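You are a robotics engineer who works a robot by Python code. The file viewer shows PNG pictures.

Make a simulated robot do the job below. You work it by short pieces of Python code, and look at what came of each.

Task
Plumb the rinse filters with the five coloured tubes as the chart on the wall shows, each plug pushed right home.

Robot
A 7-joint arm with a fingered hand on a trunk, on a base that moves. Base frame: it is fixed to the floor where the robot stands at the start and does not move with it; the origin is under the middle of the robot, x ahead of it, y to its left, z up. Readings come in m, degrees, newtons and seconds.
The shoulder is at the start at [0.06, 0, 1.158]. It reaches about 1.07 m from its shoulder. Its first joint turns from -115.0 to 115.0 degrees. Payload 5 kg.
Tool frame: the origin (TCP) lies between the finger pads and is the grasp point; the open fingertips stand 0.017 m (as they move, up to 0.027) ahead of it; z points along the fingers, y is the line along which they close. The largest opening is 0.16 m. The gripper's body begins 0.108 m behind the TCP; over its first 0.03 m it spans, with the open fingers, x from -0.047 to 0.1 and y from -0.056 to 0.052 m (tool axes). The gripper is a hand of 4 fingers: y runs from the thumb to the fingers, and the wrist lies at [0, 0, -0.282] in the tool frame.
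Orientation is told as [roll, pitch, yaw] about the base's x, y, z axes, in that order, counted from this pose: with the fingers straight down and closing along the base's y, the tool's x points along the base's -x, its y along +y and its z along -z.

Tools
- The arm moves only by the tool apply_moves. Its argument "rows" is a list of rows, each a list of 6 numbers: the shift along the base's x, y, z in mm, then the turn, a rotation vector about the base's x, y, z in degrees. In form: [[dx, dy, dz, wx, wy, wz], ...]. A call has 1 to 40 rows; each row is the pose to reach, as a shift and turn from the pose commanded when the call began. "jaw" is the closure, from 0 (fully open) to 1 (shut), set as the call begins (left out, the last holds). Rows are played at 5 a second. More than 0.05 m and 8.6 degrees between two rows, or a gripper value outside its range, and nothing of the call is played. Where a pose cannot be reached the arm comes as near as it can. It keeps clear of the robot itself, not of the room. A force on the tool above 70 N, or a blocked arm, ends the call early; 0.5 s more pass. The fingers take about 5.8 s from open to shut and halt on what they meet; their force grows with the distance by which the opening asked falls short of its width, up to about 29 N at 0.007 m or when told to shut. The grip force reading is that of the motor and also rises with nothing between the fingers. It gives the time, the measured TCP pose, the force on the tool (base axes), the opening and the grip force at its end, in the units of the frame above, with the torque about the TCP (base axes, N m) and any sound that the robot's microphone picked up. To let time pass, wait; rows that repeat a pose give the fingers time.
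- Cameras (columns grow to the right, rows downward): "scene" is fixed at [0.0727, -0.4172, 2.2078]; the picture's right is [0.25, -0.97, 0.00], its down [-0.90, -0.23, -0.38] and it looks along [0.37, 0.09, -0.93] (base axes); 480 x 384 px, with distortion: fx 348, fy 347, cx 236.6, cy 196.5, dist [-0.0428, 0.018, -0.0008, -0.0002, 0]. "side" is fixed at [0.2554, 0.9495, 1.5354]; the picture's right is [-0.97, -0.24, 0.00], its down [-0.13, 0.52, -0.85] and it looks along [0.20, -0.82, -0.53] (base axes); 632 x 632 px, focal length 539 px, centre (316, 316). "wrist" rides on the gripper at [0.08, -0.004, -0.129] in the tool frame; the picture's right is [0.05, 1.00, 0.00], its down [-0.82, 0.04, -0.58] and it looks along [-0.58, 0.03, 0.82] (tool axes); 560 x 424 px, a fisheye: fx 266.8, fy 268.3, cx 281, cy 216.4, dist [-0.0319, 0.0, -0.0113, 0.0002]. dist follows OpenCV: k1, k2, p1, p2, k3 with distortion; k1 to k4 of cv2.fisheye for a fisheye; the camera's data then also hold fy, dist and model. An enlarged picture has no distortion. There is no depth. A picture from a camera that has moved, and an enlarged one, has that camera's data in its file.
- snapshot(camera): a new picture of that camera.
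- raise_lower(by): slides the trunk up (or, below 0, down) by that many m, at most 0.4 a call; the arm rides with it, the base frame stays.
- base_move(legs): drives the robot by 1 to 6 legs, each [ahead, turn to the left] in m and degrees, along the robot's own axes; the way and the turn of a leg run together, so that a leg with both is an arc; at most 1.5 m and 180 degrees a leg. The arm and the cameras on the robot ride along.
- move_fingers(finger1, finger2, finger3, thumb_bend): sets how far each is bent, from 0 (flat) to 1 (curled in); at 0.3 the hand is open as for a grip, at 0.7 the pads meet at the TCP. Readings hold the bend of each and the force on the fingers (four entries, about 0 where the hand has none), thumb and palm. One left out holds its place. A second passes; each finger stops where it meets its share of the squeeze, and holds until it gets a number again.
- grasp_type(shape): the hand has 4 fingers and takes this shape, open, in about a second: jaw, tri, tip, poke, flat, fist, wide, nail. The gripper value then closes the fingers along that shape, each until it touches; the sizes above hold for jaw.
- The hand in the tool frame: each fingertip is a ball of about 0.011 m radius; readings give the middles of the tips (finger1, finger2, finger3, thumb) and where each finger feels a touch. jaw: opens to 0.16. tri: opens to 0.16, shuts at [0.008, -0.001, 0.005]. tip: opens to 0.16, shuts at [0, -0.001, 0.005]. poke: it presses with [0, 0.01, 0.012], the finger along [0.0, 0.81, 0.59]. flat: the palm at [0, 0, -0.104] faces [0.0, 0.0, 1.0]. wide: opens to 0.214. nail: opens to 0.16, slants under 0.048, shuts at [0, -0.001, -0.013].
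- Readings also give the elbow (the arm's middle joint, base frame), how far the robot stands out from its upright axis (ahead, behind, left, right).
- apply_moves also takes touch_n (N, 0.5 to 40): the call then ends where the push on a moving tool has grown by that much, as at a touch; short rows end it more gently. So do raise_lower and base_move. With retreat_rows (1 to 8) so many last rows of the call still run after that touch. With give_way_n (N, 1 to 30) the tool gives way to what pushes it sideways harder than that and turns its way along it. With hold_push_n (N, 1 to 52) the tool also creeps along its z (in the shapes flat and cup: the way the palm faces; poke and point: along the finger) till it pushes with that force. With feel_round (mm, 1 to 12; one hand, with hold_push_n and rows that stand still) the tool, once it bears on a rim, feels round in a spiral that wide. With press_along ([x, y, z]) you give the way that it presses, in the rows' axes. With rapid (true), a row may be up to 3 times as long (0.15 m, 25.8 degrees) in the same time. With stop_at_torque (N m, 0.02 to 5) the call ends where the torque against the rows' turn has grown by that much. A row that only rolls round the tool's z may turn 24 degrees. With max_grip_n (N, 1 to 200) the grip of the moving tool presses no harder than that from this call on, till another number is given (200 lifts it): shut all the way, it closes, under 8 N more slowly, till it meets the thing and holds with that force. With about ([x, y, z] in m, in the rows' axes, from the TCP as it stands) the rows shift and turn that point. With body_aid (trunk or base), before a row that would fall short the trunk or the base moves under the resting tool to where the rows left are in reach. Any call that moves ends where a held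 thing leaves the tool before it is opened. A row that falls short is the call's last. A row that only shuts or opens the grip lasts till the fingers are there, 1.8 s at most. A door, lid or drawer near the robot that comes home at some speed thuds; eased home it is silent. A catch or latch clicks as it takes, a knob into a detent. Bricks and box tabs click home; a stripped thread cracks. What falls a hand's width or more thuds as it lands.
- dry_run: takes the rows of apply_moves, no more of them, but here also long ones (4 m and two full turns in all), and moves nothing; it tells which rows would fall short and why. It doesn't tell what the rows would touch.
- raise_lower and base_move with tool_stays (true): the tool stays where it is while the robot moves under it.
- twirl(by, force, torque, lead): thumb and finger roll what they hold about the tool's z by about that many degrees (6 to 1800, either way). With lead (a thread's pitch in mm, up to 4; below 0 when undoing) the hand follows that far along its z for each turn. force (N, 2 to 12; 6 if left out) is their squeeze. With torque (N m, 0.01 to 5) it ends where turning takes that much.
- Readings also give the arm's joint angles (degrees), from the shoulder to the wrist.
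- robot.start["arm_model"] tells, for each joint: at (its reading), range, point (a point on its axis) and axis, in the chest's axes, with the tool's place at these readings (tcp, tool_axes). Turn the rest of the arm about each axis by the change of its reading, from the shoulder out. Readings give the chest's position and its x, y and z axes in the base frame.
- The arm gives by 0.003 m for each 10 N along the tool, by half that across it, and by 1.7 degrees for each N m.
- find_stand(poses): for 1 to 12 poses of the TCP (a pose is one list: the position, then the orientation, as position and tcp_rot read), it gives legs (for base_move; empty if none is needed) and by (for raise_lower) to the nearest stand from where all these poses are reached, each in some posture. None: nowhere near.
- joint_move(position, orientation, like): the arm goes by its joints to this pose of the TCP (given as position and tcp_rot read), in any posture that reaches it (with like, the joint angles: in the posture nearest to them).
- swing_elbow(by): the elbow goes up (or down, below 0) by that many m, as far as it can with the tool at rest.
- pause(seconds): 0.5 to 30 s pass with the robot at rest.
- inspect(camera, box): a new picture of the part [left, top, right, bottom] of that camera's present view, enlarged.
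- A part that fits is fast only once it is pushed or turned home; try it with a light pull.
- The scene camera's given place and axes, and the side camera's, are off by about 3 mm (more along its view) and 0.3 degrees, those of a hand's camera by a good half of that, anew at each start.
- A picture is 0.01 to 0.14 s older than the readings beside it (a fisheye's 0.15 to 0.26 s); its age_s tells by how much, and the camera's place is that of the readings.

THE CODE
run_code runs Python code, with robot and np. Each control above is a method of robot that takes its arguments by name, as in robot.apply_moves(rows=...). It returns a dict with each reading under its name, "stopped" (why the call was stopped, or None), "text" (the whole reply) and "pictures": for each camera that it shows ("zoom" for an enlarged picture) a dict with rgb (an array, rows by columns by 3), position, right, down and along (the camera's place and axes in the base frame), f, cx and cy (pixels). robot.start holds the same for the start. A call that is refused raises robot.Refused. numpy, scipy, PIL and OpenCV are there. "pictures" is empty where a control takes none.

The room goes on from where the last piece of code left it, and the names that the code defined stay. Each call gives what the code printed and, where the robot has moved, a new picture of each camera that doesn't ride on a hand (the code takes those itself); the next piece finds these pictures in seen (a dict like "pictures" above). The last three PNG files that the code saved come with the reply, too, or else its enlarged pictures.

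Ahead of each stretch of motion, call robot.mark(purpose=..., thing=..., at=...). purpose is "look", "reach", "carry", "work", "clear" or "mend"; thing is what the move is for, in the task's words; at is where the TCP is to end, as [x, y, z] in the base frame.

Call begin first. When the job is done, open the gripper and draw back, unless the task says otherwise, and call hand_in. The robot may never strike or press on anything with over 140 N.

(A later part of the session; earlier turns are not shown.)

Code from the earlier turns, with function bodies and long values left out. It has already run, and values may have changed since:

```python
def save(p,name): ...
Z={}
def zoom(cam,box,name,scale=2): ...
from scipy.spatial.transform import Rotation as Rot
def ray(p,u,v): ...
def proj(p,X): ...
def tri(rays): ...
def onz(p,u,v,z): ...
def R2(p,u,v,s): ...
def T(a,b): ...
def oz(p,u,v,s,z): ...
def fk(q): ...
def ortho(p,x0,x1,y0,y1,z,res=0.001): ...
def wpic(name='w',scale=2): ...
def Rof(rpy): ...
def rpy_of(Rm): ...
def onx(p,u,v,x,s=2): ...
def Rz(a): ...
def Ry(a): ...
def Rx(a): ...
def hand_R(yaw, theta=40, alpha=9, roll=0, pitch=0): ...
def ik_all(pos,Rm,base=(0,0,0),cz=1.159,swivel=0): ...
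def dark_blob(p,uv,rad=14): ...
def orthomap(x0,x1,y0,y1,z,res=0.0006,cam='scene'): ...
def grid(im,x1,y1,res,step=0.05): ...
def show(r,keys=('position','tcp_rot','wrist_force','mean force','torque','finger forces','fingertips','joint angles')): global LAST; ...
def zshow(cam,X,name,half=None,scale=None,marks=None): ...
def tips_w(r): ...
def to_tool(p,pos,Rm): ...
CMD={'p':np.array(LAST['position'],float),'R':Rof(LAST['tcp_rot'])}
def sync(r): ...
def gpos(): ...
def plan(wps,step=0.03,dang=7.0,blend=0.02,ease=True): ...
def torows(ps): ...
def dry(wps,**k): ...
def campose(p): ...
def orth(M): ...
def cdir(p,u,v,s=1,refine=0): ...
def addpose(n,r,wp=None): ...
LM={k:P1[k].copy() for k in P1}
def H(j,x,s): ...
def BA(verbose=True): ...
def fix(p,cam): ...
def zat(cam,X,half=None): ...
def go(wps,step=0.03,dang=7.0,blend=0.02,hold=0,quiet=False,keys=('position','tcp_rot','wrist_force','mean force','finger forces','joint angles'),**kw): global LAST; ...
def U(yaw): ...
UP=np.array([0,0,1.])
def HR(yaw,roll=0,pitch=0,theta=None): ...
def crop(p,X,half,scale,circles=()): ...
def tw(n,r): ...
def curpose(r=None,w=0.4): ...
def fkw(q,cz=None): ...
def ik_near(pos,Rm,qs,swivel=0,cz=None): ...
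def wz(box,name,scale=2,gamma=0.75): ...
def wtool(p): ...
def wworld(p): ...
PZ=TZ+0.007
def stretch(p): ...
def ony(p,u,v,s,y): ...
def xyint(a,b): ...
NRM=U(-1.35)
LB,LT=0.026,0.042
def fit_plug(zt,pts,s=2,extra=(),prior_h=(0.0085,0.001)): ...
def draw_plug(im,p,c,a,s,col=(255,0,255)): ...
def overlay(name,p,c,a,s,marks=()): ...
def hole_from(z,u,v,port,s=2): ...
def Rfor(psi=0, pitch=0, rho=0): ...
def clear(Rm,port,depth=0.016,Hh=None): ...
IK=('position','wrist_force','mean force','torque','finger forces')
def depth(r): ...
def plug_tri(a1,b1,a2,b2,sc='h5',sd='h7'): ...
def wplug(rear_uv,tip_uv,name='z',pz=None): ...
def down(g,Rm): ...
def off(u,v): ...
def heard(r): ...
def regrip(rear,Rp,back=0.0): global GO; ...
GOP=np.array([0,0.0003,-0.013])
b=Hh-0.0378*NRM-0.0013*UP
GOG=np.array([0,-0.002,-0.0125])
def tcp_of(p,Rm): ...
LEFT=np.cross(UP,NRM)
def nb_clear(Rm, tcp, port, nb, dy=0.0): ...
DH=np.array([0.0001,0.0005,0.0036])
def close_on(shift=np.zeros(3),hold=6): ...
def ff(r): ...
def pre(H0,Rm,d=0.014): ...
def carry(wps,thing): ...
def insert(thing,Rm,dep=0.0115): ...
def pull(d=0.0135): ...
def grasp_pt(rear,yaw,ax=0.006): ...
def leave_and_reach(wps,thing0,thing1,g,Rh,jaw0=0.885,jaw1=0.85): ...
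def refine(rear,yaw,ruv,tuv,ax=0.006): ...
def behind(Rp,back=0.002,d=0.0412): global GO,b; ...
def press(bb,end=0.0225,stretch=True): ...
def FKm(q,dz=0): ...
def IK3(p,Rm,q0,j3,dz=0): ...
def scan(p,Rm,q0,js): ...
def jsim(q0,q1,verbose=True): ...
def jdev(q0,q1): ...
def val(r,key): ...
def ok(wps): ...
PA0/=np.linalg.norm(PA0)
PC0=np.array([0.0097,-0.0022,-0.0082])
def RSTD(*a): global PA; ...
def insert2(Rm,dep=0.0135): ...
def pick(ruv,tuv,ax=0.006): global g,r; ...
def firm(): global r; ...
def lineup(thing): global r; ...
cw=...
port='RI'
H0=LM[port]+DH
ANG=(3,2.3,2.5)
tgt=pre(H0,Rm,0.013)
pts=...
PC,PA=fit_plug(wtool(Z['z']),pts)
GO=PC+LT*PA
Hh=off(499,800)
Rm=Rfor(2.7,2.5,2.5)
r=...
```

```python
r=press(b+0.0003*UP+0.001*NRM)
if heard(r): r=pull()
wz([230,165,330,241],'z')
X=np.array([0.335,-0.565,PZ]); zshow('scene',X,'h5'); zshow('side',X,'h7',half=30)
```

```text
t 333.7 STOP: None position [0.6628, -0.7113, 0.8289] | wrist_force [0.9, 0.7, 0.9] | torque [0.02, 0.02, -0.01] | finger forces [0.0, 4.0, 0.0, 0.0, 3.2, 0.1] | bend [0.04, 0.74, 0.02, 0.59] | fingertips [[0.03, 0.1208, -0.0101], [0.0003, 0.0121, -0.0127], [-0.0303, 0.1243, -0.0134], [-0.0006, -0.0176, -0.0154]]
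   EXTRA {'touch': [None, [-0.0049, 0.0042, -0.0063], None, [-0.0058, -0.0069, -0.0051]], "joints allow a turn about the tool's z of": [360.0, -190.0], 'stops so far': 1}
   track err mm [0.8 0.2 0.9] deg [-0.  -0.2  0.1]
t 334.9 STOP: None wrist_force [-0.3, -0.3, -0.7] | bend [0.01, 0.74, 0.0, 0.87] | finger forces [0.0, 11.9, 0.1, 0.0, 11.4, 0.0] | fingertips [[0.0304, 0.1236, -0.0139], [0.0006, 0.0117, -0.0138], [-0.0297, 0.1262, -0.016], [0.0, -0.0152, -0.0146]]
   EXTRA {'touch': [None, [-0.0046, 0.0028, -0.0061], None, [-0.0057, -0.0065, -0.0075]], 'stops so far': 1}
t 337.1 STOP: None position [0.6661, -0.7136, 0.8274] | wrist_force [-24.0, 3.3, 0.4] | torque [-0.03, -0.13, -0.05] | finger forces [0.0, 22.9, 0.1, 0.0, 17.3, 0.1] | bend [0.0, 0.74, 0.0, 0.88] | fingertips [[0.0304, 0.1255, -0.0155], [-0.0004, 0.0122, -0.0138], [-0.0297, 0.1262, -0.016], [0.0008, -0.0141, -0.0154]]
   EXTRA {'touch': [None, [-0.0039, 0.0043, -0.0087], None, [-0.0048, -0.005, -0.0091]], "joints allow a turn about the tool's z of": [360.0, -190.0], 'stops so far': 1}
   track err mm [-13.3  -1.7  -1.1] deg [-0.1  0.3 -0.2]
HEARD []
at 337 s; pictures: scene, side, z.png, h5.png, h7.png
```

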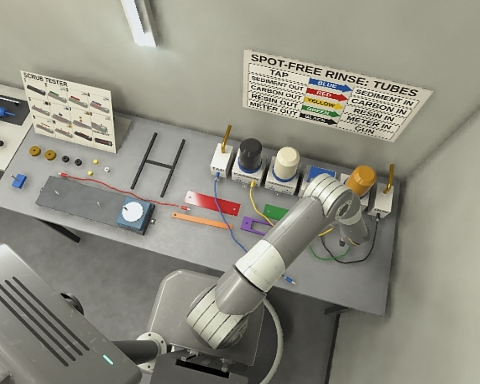

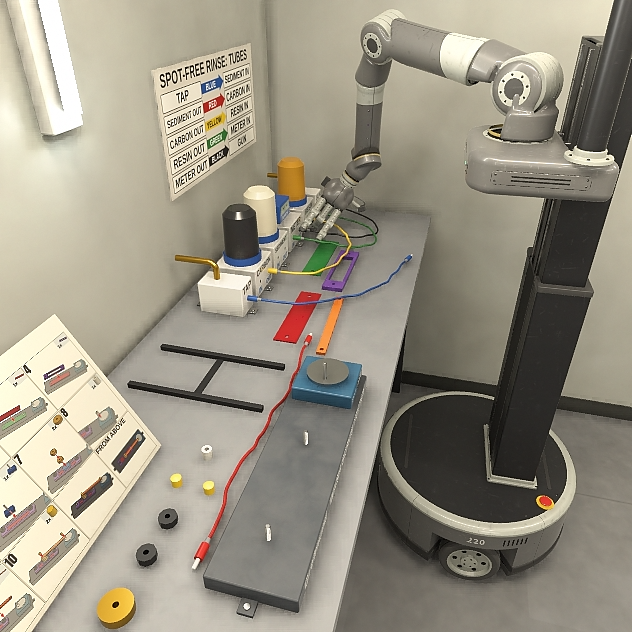

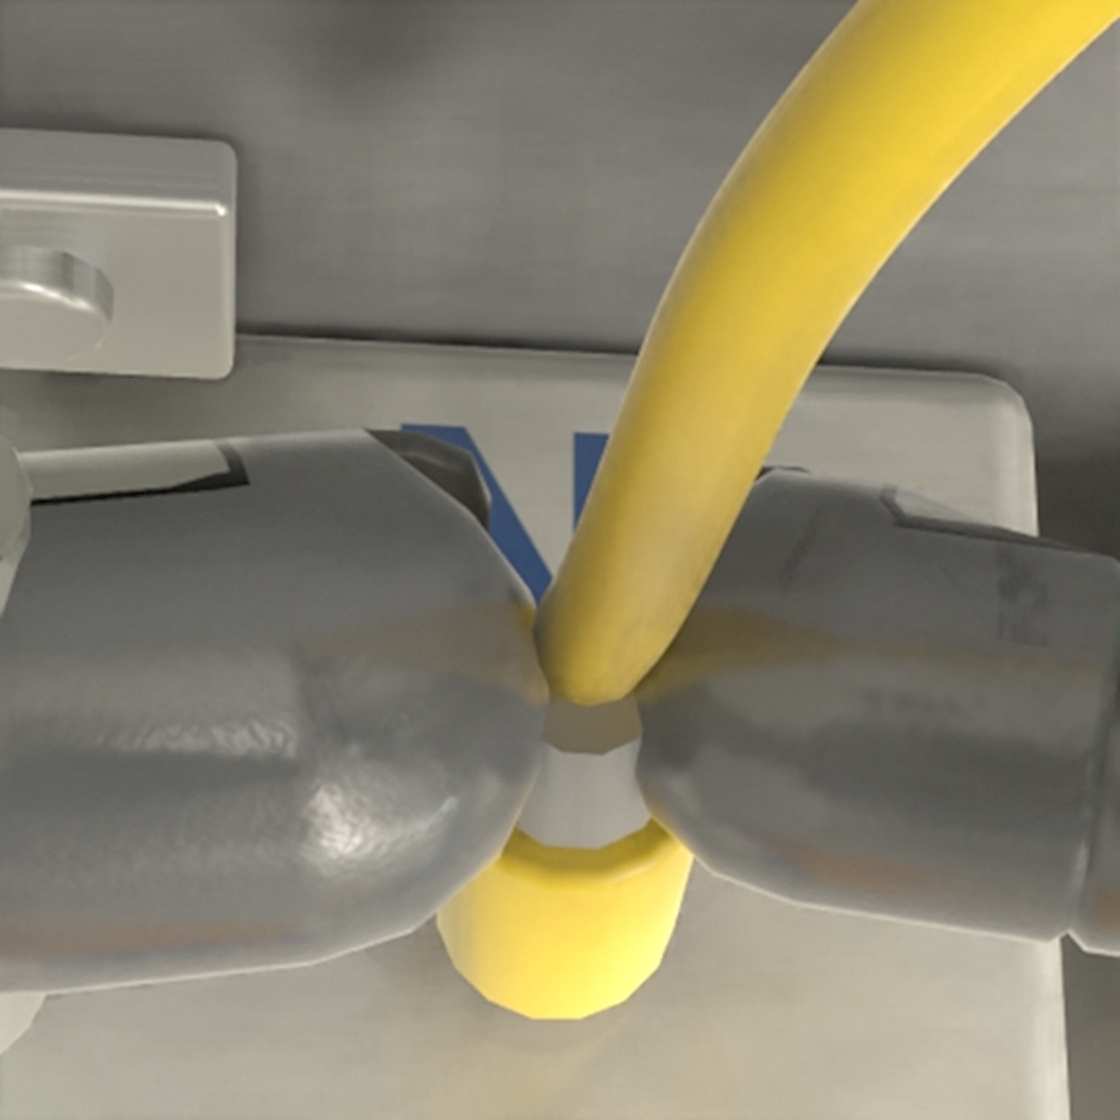

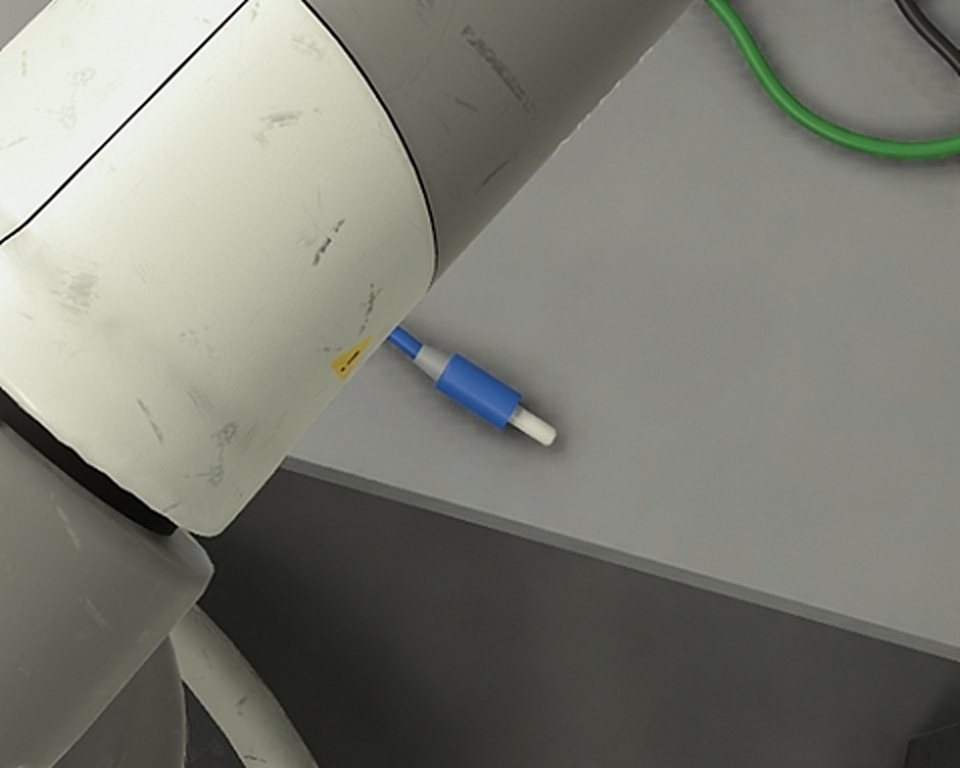

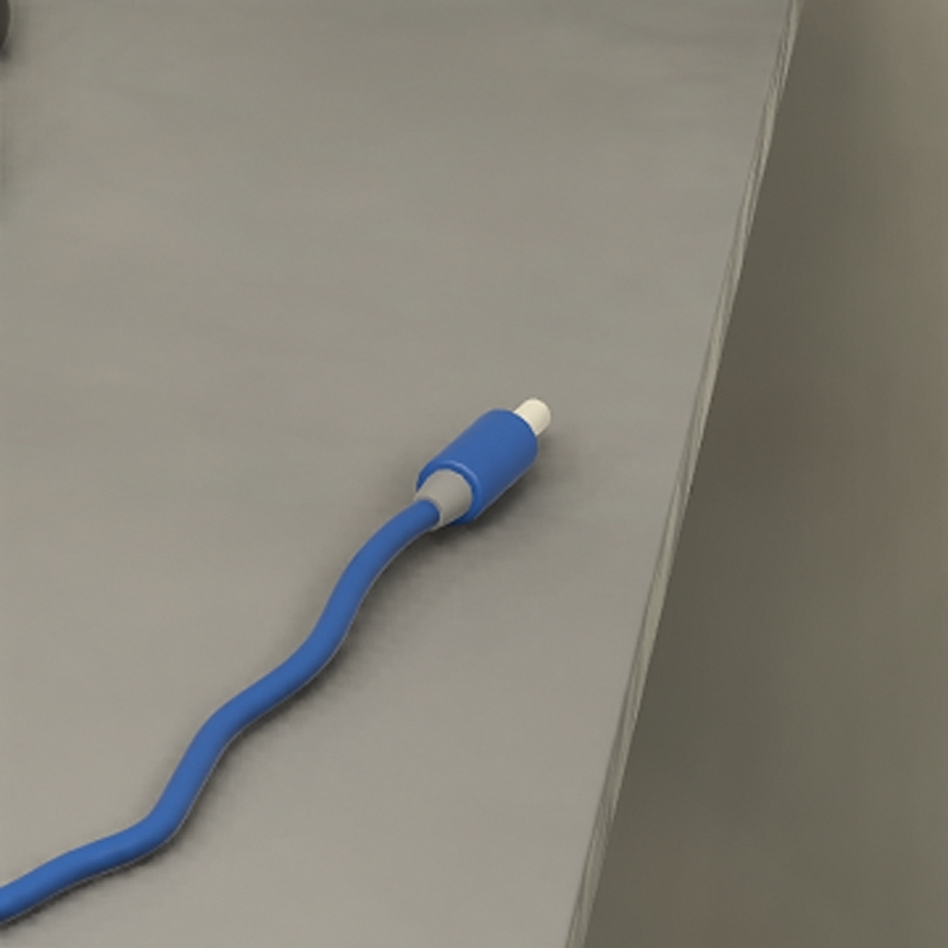

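```python
r=go([(gpos()+0.003*NRM+0.002*LEFT+0.0008*UP,None,0.001)],hold=1,keys=IK+('fingertips',)); print(heard(r))
wz([230,165,330,241],'z')
```

```text
t 338.4 STOP: None position [0.6709, -0.7121, 0.8271] | wrist_force [-21.0, 1.4, 0.3] | torque [-0.01, -0.09, -0.12] | finger forces [0.1, 20.1, 0.1, 0.1, 20.0, 0.1] | fingertips [[0.0304, 0.1255, -0.0155], [-0.0004, 0.0122, -0.0138], [-0.0297, 0.1262, -0.016], [0.0008, -0.0141, -0.0154]]
   EXTRA {'touch': [None, [-0.0033, 0.0042, -0.0098], None, [-0.0055, -0.005, -0.0074]], "joints allow a turn about the tool's z of": [360.0, -190.0], 'heard': 'snap', 'stops so far': 1}
   track err mm [-11.6  -2.1  -2.2] deg [ 0.   0.2 -0.4]
['heard: snap']
at 338 s; pictures: scene, side, z.png
```

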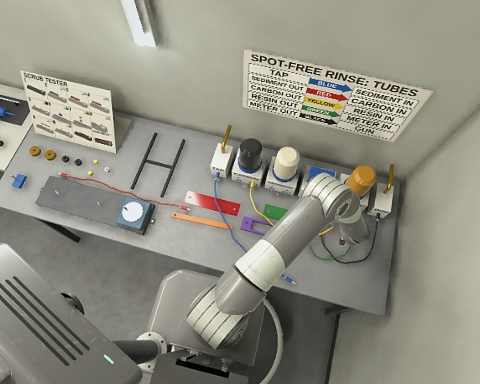

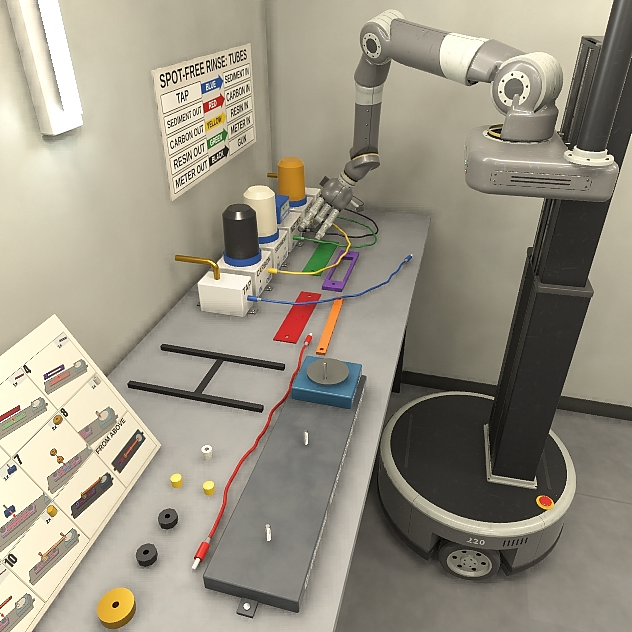

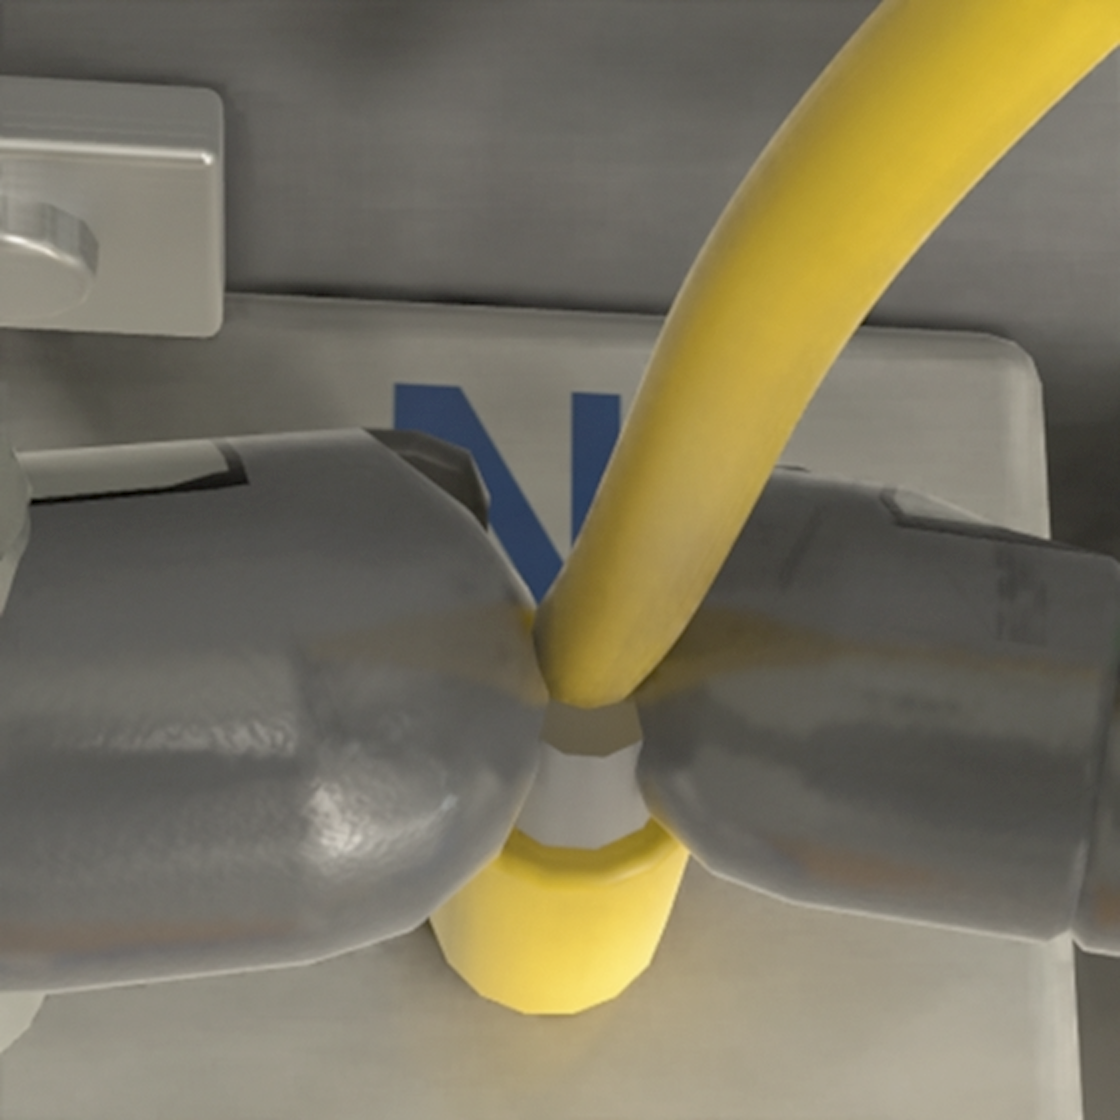

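```python
r=pull(0.0145)
rear,yaw=plug_tri((554,438),(537,411),(418,353),(427,512))
GO=GOG.copy()
g=grasp_pt(rear,yaw); hov=g+0.03*UP; Rh=HR(yaw+3,0.5)
g0=gpos()
wps=[(g0+0.001*UP,None,0.0005),(g0+0.028*UP-0.006*NRM,None,0.014),(np.array([0.595,-0.685,0.925]),HR(-15,0,4),0.035),(np.array([0.48,-0.62,0.935]),HR(-58,0,6),0.04),(np.array([0.375,-0.57,0.895]),HR(-96,0,2),0.04),(hov+0.012*UP,Rh,0.03),(hov,Rh,0.012)]
PC,PA=PC0.copy(),PA0.copy()
ANG=(2.5,2,11); Rn=Rfor(*ANG); tg=pre(LM['SI']+DH,Rn,0.013)
cw=[(g+0.015*UP,Rh,0.008),(np.array([0.36,-0.55,0.89]),HR(-98,0,0),0.03),(np.array([0.45,-0.52,0.965]),HR(-68,0,3),0.035),(np.array([0.56,-0.46,0.96]),HR(-30,2,3),0.035),(tg-0.03*NRM+0.03*UP-0.004*LEFT,Rn,0.03),(tg,Rn,0.014)]
print(ok(wps), ok(wps+cw))
H0=LM['SI']+DH
clear(Rn,'SI',0.012,H0)
for nb in ['CO']: print(nb,nb_clear(Rn,H0+0.012*NRM-Rn@(PC+LT*PA),'SI',nb,0.003), nb_clear(Rn,H0-0.031*NRM-0.0013*UP-Rn@GOP,'SI',nb,0.0))
```

```text
t 339.7 STOP: None position [0.6702, -0.7099, 0.8284] | wrist_force [1.5, -1.9, -0.7] | torque [0.04, 0.07, -0.05] | finger forces [0.0, 9.7, 0.0, 0.1, 16.2, 0.0]
   EXTRA {'touch': [None, [-0.0022, 0.003, -0.0094], None, [-0.0061, -0.0064, -0.0058]], "joints allow a turn about the tool's z of": [360.0, -190.0], 'stops so far': 1}
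   track err mm [ 2.2 -0.3 -0.9] deg [-0.1 -0.  -0.2]
HEARD []
tip [ 0.3255 -0.5916  0.8057] tail [ 0.3418 -0.5421  0.8057] len 0.0521 yaw -108.2 rear [ 0.3386 -0.5516  0.8057] [0.0002 0.0001]
every row is in reach
would fall short: row 15, 16 (row 15: joint 4 at its end (1 is at the shoulder); short by 0.006 m and 2.0 degrees; another posture of the arm reaches the last pose; with body_aid the robot looks for a place from which the rows are in reach)
True False
f3nail gap 5.2 y -0.281 z 0.897 | f3tip gap 1.9 y -0.291 z 0.893 | f3dip gap 8.5 y -0.311 z 0.902 | thumb gap 11.5 y -0.430 z 0.847 | thnail gap 12.1 y -0.421 z 0.844 | f2nail gap 14.1 y -0.406 z 0.846 | thdip gap 12.2 y -0.453 z 0.846 | thpip gap 27.7 y -0.486 z 0.869 | block gap 26.2 y -0.434 z 0.964 | wrist gap 180.2 y -0.462 z 1.063
CO {} {}
at 340 s; pictures: scene, side
```

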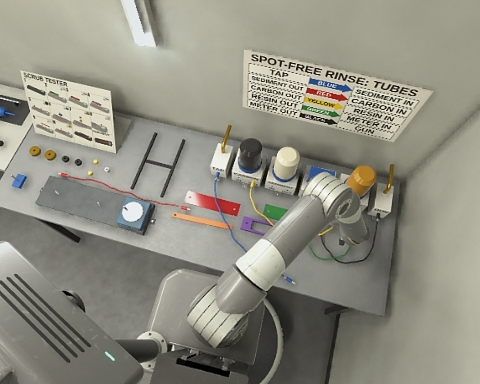

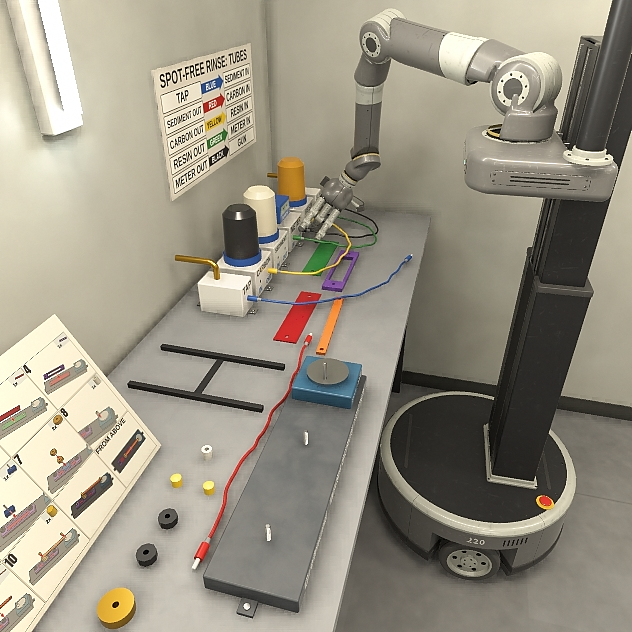

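```python
cw=[(g+0.015*UP,Rh,0.008),(np.array([0.375,-0.555,0.875]),HR(-100,0,2),0.03),(np.array([0.475,-0.535,0.94]),HR(-74,0,7),0.035),(np.array([0.565,-0.47,0.945]),HR(-32,2,8),0.035),(tg-0.03*NRM+0.03*UP-0.004*LEFT,Rn,0.03),(tg,Rn,0.014)]
if ok(wps+cw):
    r=leave_and_reach(wps,"yellow tube in RESIN IN","blue tube's right plug",g,Rh,jaw0=0.885)
    zshow('side',LM['RI'],'h6',half=22)
```

```text
every row is in reach
t 341.5 STOP: None position [0.6631, -0.7113, 0.8565] | wrist_force [-0.1, 0.1, -0.2] | torque [-0.01, -0.01, -0.03] | finger forces [0.0, 0.1, 0.0, 0.0, 0.0, 0.0]
   EXTRA {"joints allow a turn about the tool's z of": [360.0, -190.0], 'stops so far': 1}
   track err mm [ 1.1 -1.8 -0.8] deg [-0.1 -0.1 -0.1]
t 345.4 STOP: None position [0.3354, -0.5643, 0.8382] | wrist_force [1.1, 0.9, -0.4] | torque [-0.01, 0.04, 0.0] | width 0.0227 | gripper_force 0.1 | bend [0.01, 0.7, 0.01, 0.54] | finger forces [0.0, 0.0, 0.0, 0.0, 0.0, 0.1] | fingertips [[0.0304, 0.1255, -0.0155], [0.0002, 0.0225, -0.0117], [-0.0306, 0.1254, -0.0153], [-0.0005, -0.0252, -0.0145]] | joint angles [12.4, 70.9, 1.8, 137.7, 69.2, -59.2, -25.1] | elbow [0.4876, -0.4329, 1.4266]
   EXTRA {"joints allow a turn about the tool's z of": [210.0, -280.0], 'stops so far': 1}
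   track err mm [-0.3 -0.1  1.5] deg [-0.4 -0.2  0.1]
at 345 s; pictures: scene, side, z.png, h6.png
```

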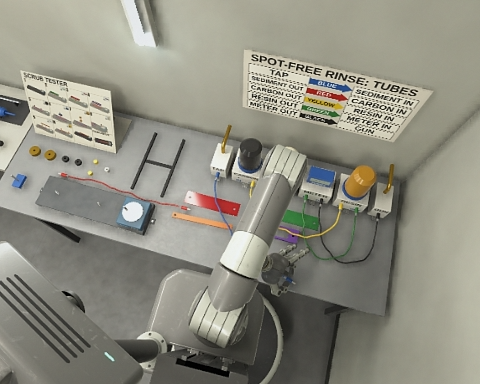

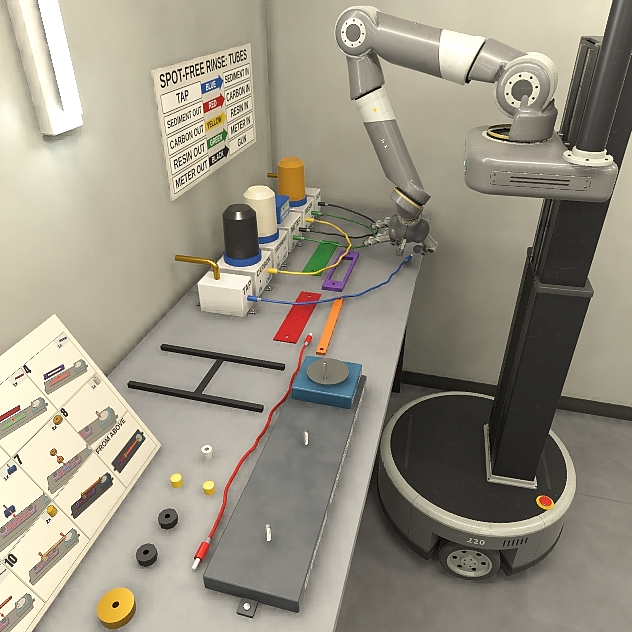

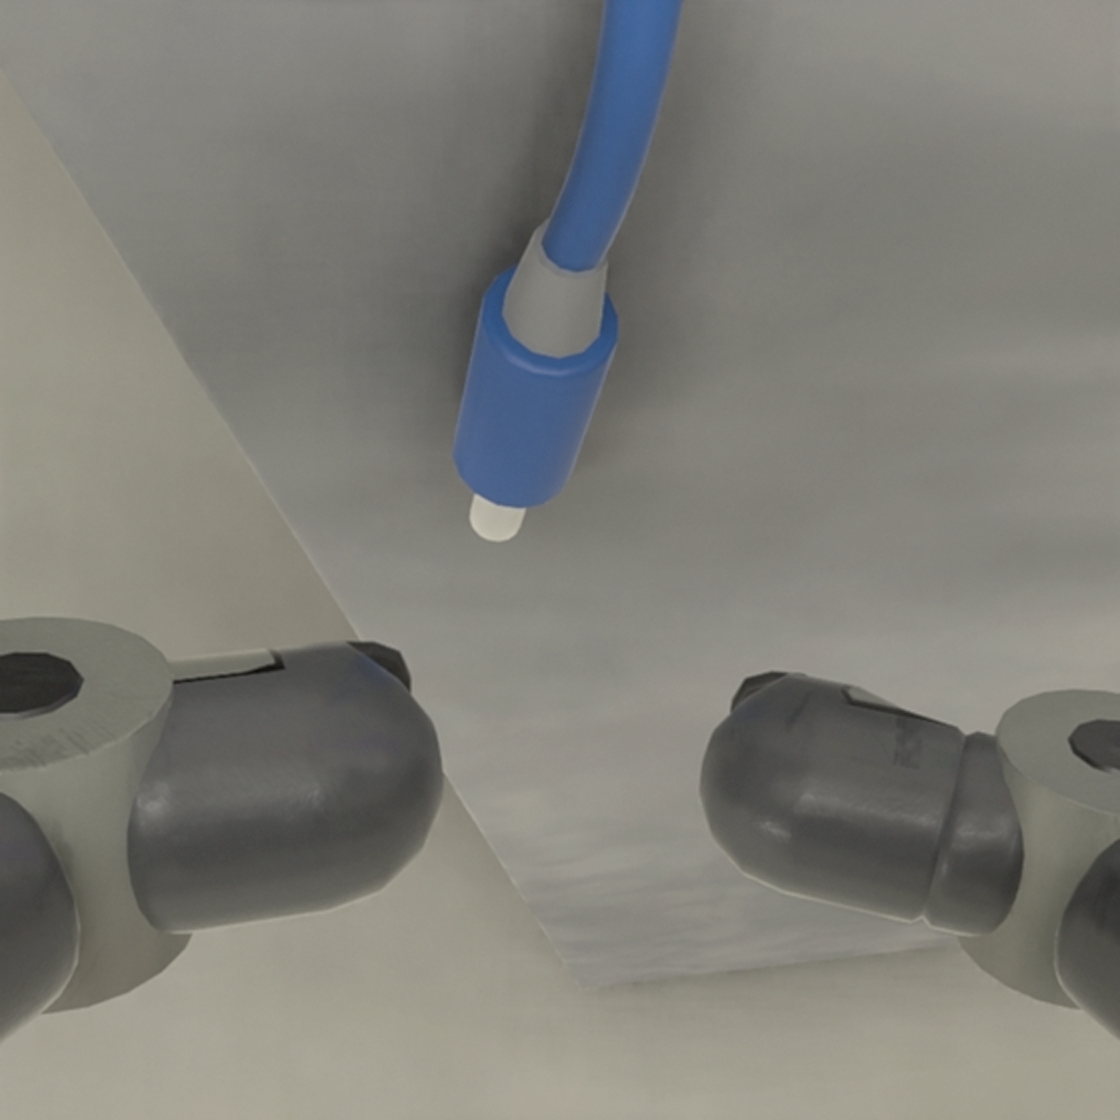

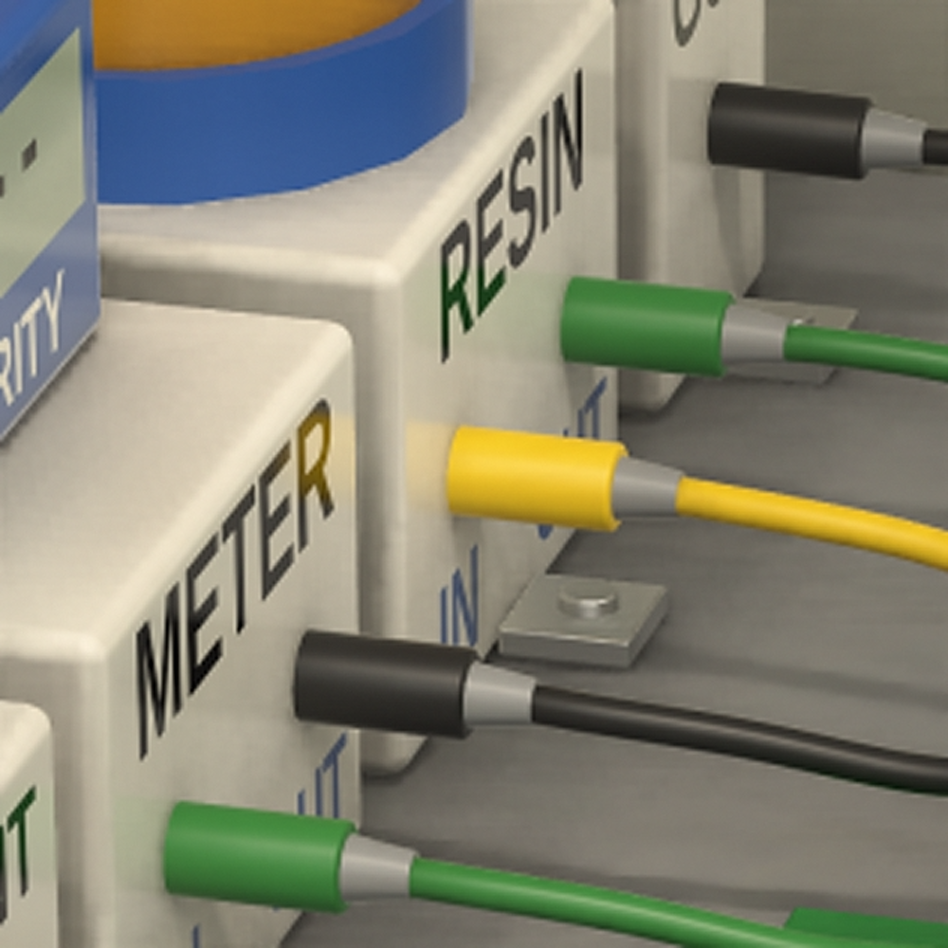

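```python
pick((550,320),(497,518),ax=0.006)
```

```text
wrist rear [ 0.3386 -0.5438  0.806 ] yaw -108.3 len 0.0375
wrist - tri: along, left mm -7.38409929371826 -2.501030123757917
[ 0.333  -0.5522  0.8165] [ 0.3338 -0.5564  0.8471]
t 348.2 STOP: stopped in row 11: the force on the tool changed by as much as was asked; the commanded pose now lies on the row's line, as far along as the tool got wrist_force [0.3, 0.6, 0.1] | finger forces [0.1, 0.0, 0.0, 0.0, 0.4, 0.0]
   EXTRA {'touch': [None, None, None, [0.0084, -0.0249, -0.0016]], "joints allow a turn about the tool's z of": [210.0, -270.0], 'stops so far': 1, 'stopped in row 11': "the force on the tool changed by as much as was asked; the commanded pose now lies on the row's line, as far along as the tool got"}
   track err mm [0. 0. 0.] deg [0. 0. 0.]
pinch at [ 0.3339 -0.5544  0.8158]
t 350.0 STOP: None position [0.3364, -0.5611, 0.8063] | wrist_force [1.2, -0.2, 3.7] | mean force [0.22, 0.13, 1.07] | torque [0.04, -0.41, 0.0] | width 0.0051 | gripper_force 24.4 | bend [0.12, 0.74, 0.17, 0.59] | finger forces [3.4, 13.7, 0.0, 0.1, 13.0, 0.0] | fingertips [[0.0297, 0.1138, -0.006], [0.0005, 0.0115, -0.0115], [-0.0298, 0.1071, -0.0018], [-0.0001, -0.0168, -0.0126]]
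   EXTRA {'touch': [[0.0352, 0.1119, 0.001], [0.0012, 0.005, -0.0021], None, [0.0002, -0.0092, -0.002]], "joints allow a turn about the tool's z of": [210.0, -270.0], 'stops so far': 1}
   track err mm [0.7 1.2 1.3] deg [-0.4 -0.6  0.2]
at 350 s; pictures: scene, side, z.png
```

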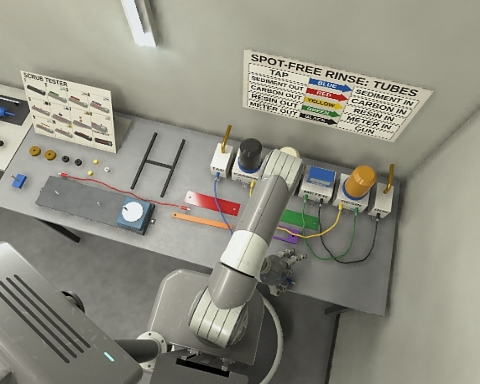

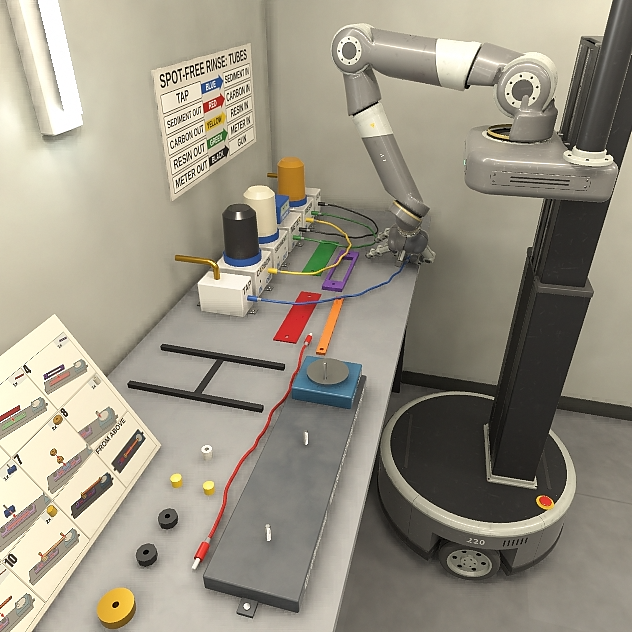

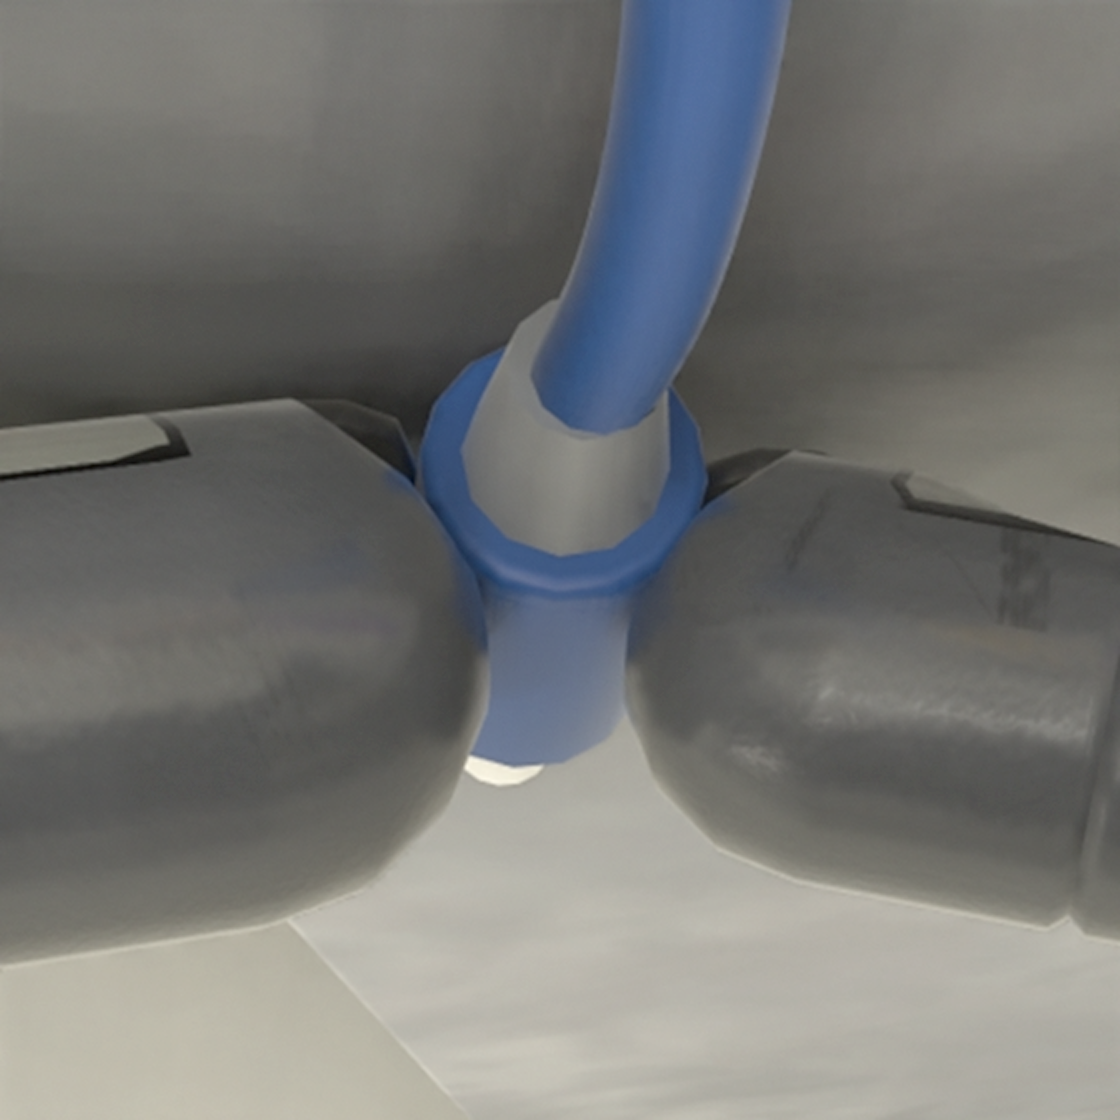

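```python
firm()
port='SI'; H0=LM[port]+DH; Rm=Rn; tgt=tg
cw[0]=(gpos()+0.015*UP,None,0.008)
if ok(cw) and ff(r)[1]>=15:
    r=carry(cw,"blue tube's right plug to SEDIMENT IN")
```

```text
t 350.6 STOP: None gripper_force 28.6 | finger forces [4.1, 24.1, 0.1, 0.0, 23.6, 0.0] | bend [0.13, 0.74, 0.24, 0.59]
   EXTRA {'touch': [[0.0352, 0.1111, 0.0014], [0.0009, 0.0048, -0.0023], None, [-0.0001, -0.0087, -0.0014]], "joints allow a turn about the tool's z of": [210.0, -270.0], 'stops so far': 1}
every row is in reach
t 351.5 STOP: None wrist_force [1.1, -0.6, 3.1] | bend [0.0, 0.74, 0.06, 0.59] | finger forces [0.0, 26.0, 0.0, 0.1, 24.6, 0.0] | fingertips [[0.0296, 0.1263, -0.0161], [0.0002, 0.0124, -0.0114], [-0.03, 0.1212, -0.0115], [-0.0001, -0.0168, -0.0126]]
   EXTRA {'touch': [None, [0.0011, 0.0054, -0.002], None, [-0.0006, -0.0086, -0.0011]], 'stops so far': 1}
t 356.6 STOP: None position [0.6572, -0.4087, 0.8392] | wrist_force [0.3, -0.1, 0.1] | torque [-0.02, 0.01, -0.02] | width 0.1319 | gripper_force 23.7 | bend [0.0, 0.74, 0.02, 0.59] | finger forces [0.0, 24.2, 0.1, 0.0, 24.0, 0.0] | fingertips [[0.0299, 0.1276, -0.0179], [0.0002, 0.0124, -0.0114], [-0.0301, 0.1253, -0.0156], [-0.0001, -0.0168, -0.0126]] | joint angles [10.2, 66.6, -5.5, 116.5, -19.1, -50.1, -54.4]
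   EXTRA {'touch': [None, [0.0007, 0.0043, -0.0018], None, [-0.0005, -0.0087, -0.0012]], "joints allow a turn about the tool's z of": [280.0, -200.0], 'stops so far': 1}
   track err mm [-1.7  1.4  0.3] deg [ 0.  -0.2 -0.3]
at 357 s; pictures: scene, side, z.png, w.png
```

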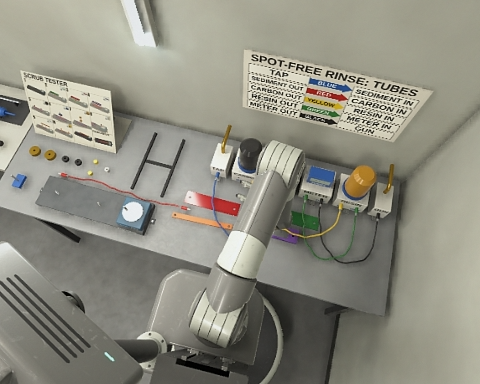

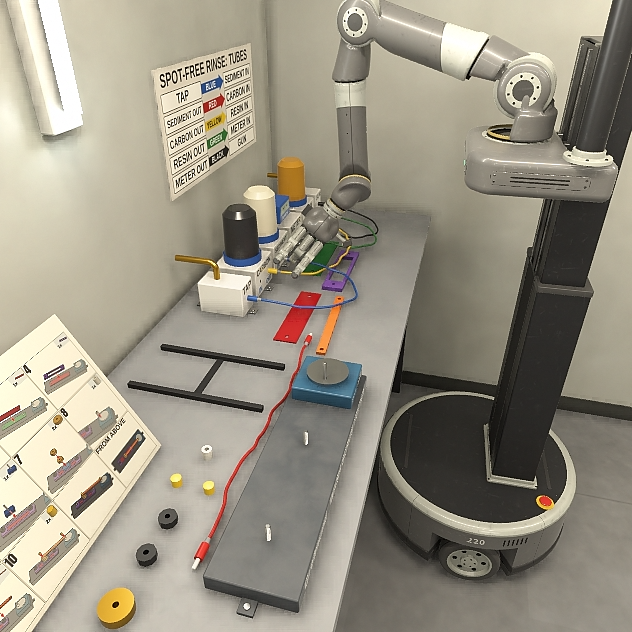

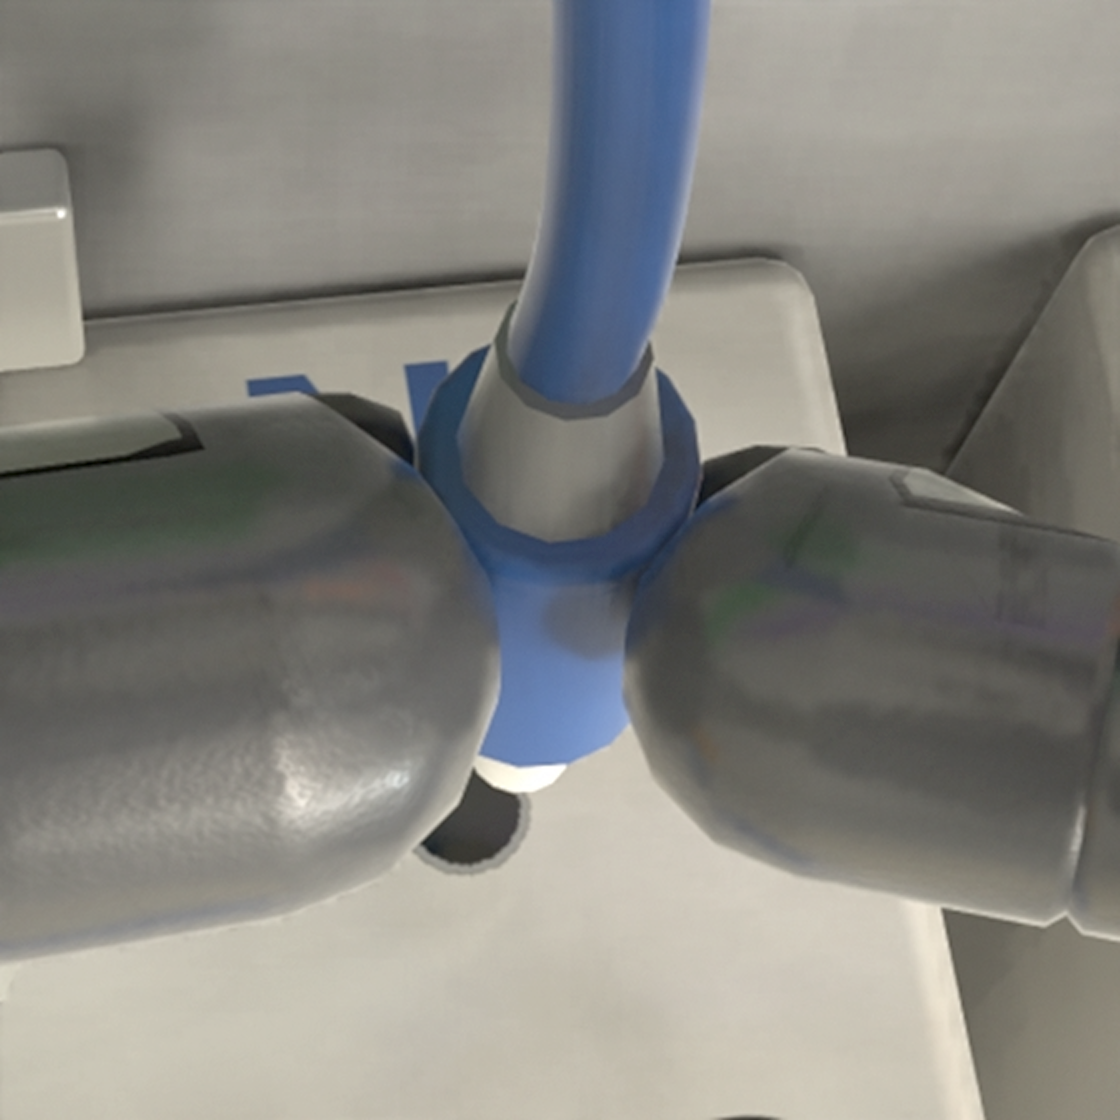

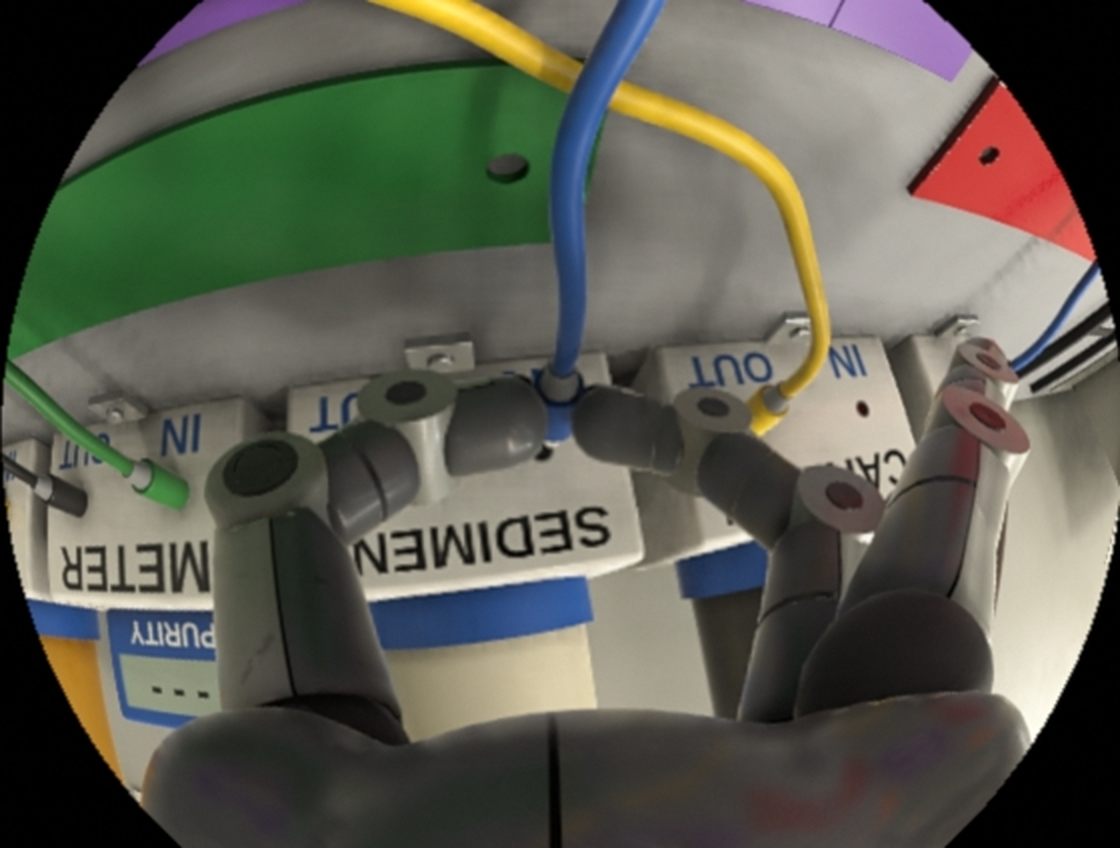

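```python
pts={'rear':[(416,460),(420,422),(442,382),(470,353),(490,344),(657,367),(680,394),(696,430),(700,480),(555,583),(505,577),(612,572)],'front':[(482,755),(520,766),(568,763),(608,747),(627,725)],'pin':[(475,770),(492,786),(522,793),(550,785),(565,768)]}
PC,PA=fit_plug(wtool(Z['z']),pts)
GO=PC+LT*PA
Hh=off(465,811)
print(PC,PA,Hh-LM[port]); Rm=Rfor(2.2,2,11.5); print(np.degrees(Rot.from_matrix(Rm@CMD['R'].T).as_rotvec()))
clear(Rm,port,0.012)
lineup("push blue tube's plug home in SEDIMENT IN")
```

```text
plug rear fwd,left,up mm / yaw,pitch [-3.5  0.7 -9.5 -1.1  3. ] +- [0.5 0.  0.2 0.1 0.2] rms 0.7
H2 [ 0.7013 -0.4138  0.8407] hole - tip: fwd,left,up mm [11.459  -2.3254 -0.066 ]
[ 0.0084 -0.0023 -0.0062] [-0.8386 -0.0196  0.5444] [-0.     -0.0007  0.0035]
[ 0.4753  0.9834 -0.6972]
f3nail gap 4.8 y -0.282 z 0.895 | f3tip gap 1.6 y -0.293 z 0.891 | f3dip gap 8.4 y -0.312 z 0.900 | thumb gap 13.8 y -0.431 z 0.844 | thnail gap 14.4 y -0.422 z 0.840 | f2nail gap 16.2 y -0.407 z 0.843 | thdip gap 14.7 y -0.454 z 0.843 | thpip gap 30.3 y -0.487 z 0.866 | block gap 26.5 y -0.436 z 0.961 | wrist gap 179.1 y -0.463 z 1.063
t 357.9 STOP: None position [0.6652, -0.412, 0.8395] | wrist_force [-0.3, -0.2, 0.1] | torque [0.01, -0.02, -0.04] | finger forces [0.0, 24.2, 0.0, 0.0, 23.9, 0.0]
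   EXTRA {'touch': [None, [0.0013, 0.0052, -0.0017], None, [0.0002, -0.0092, -0.001]], "joints allow a turn about the tool's z of": [280.0, -200.0], 'stops so far': 1}
   track err mm [-1.4 -0.3 -0. ] deg [ 0.1 -0.3 -0. ]
at 358 s; pictures: scene, side, z.png
```

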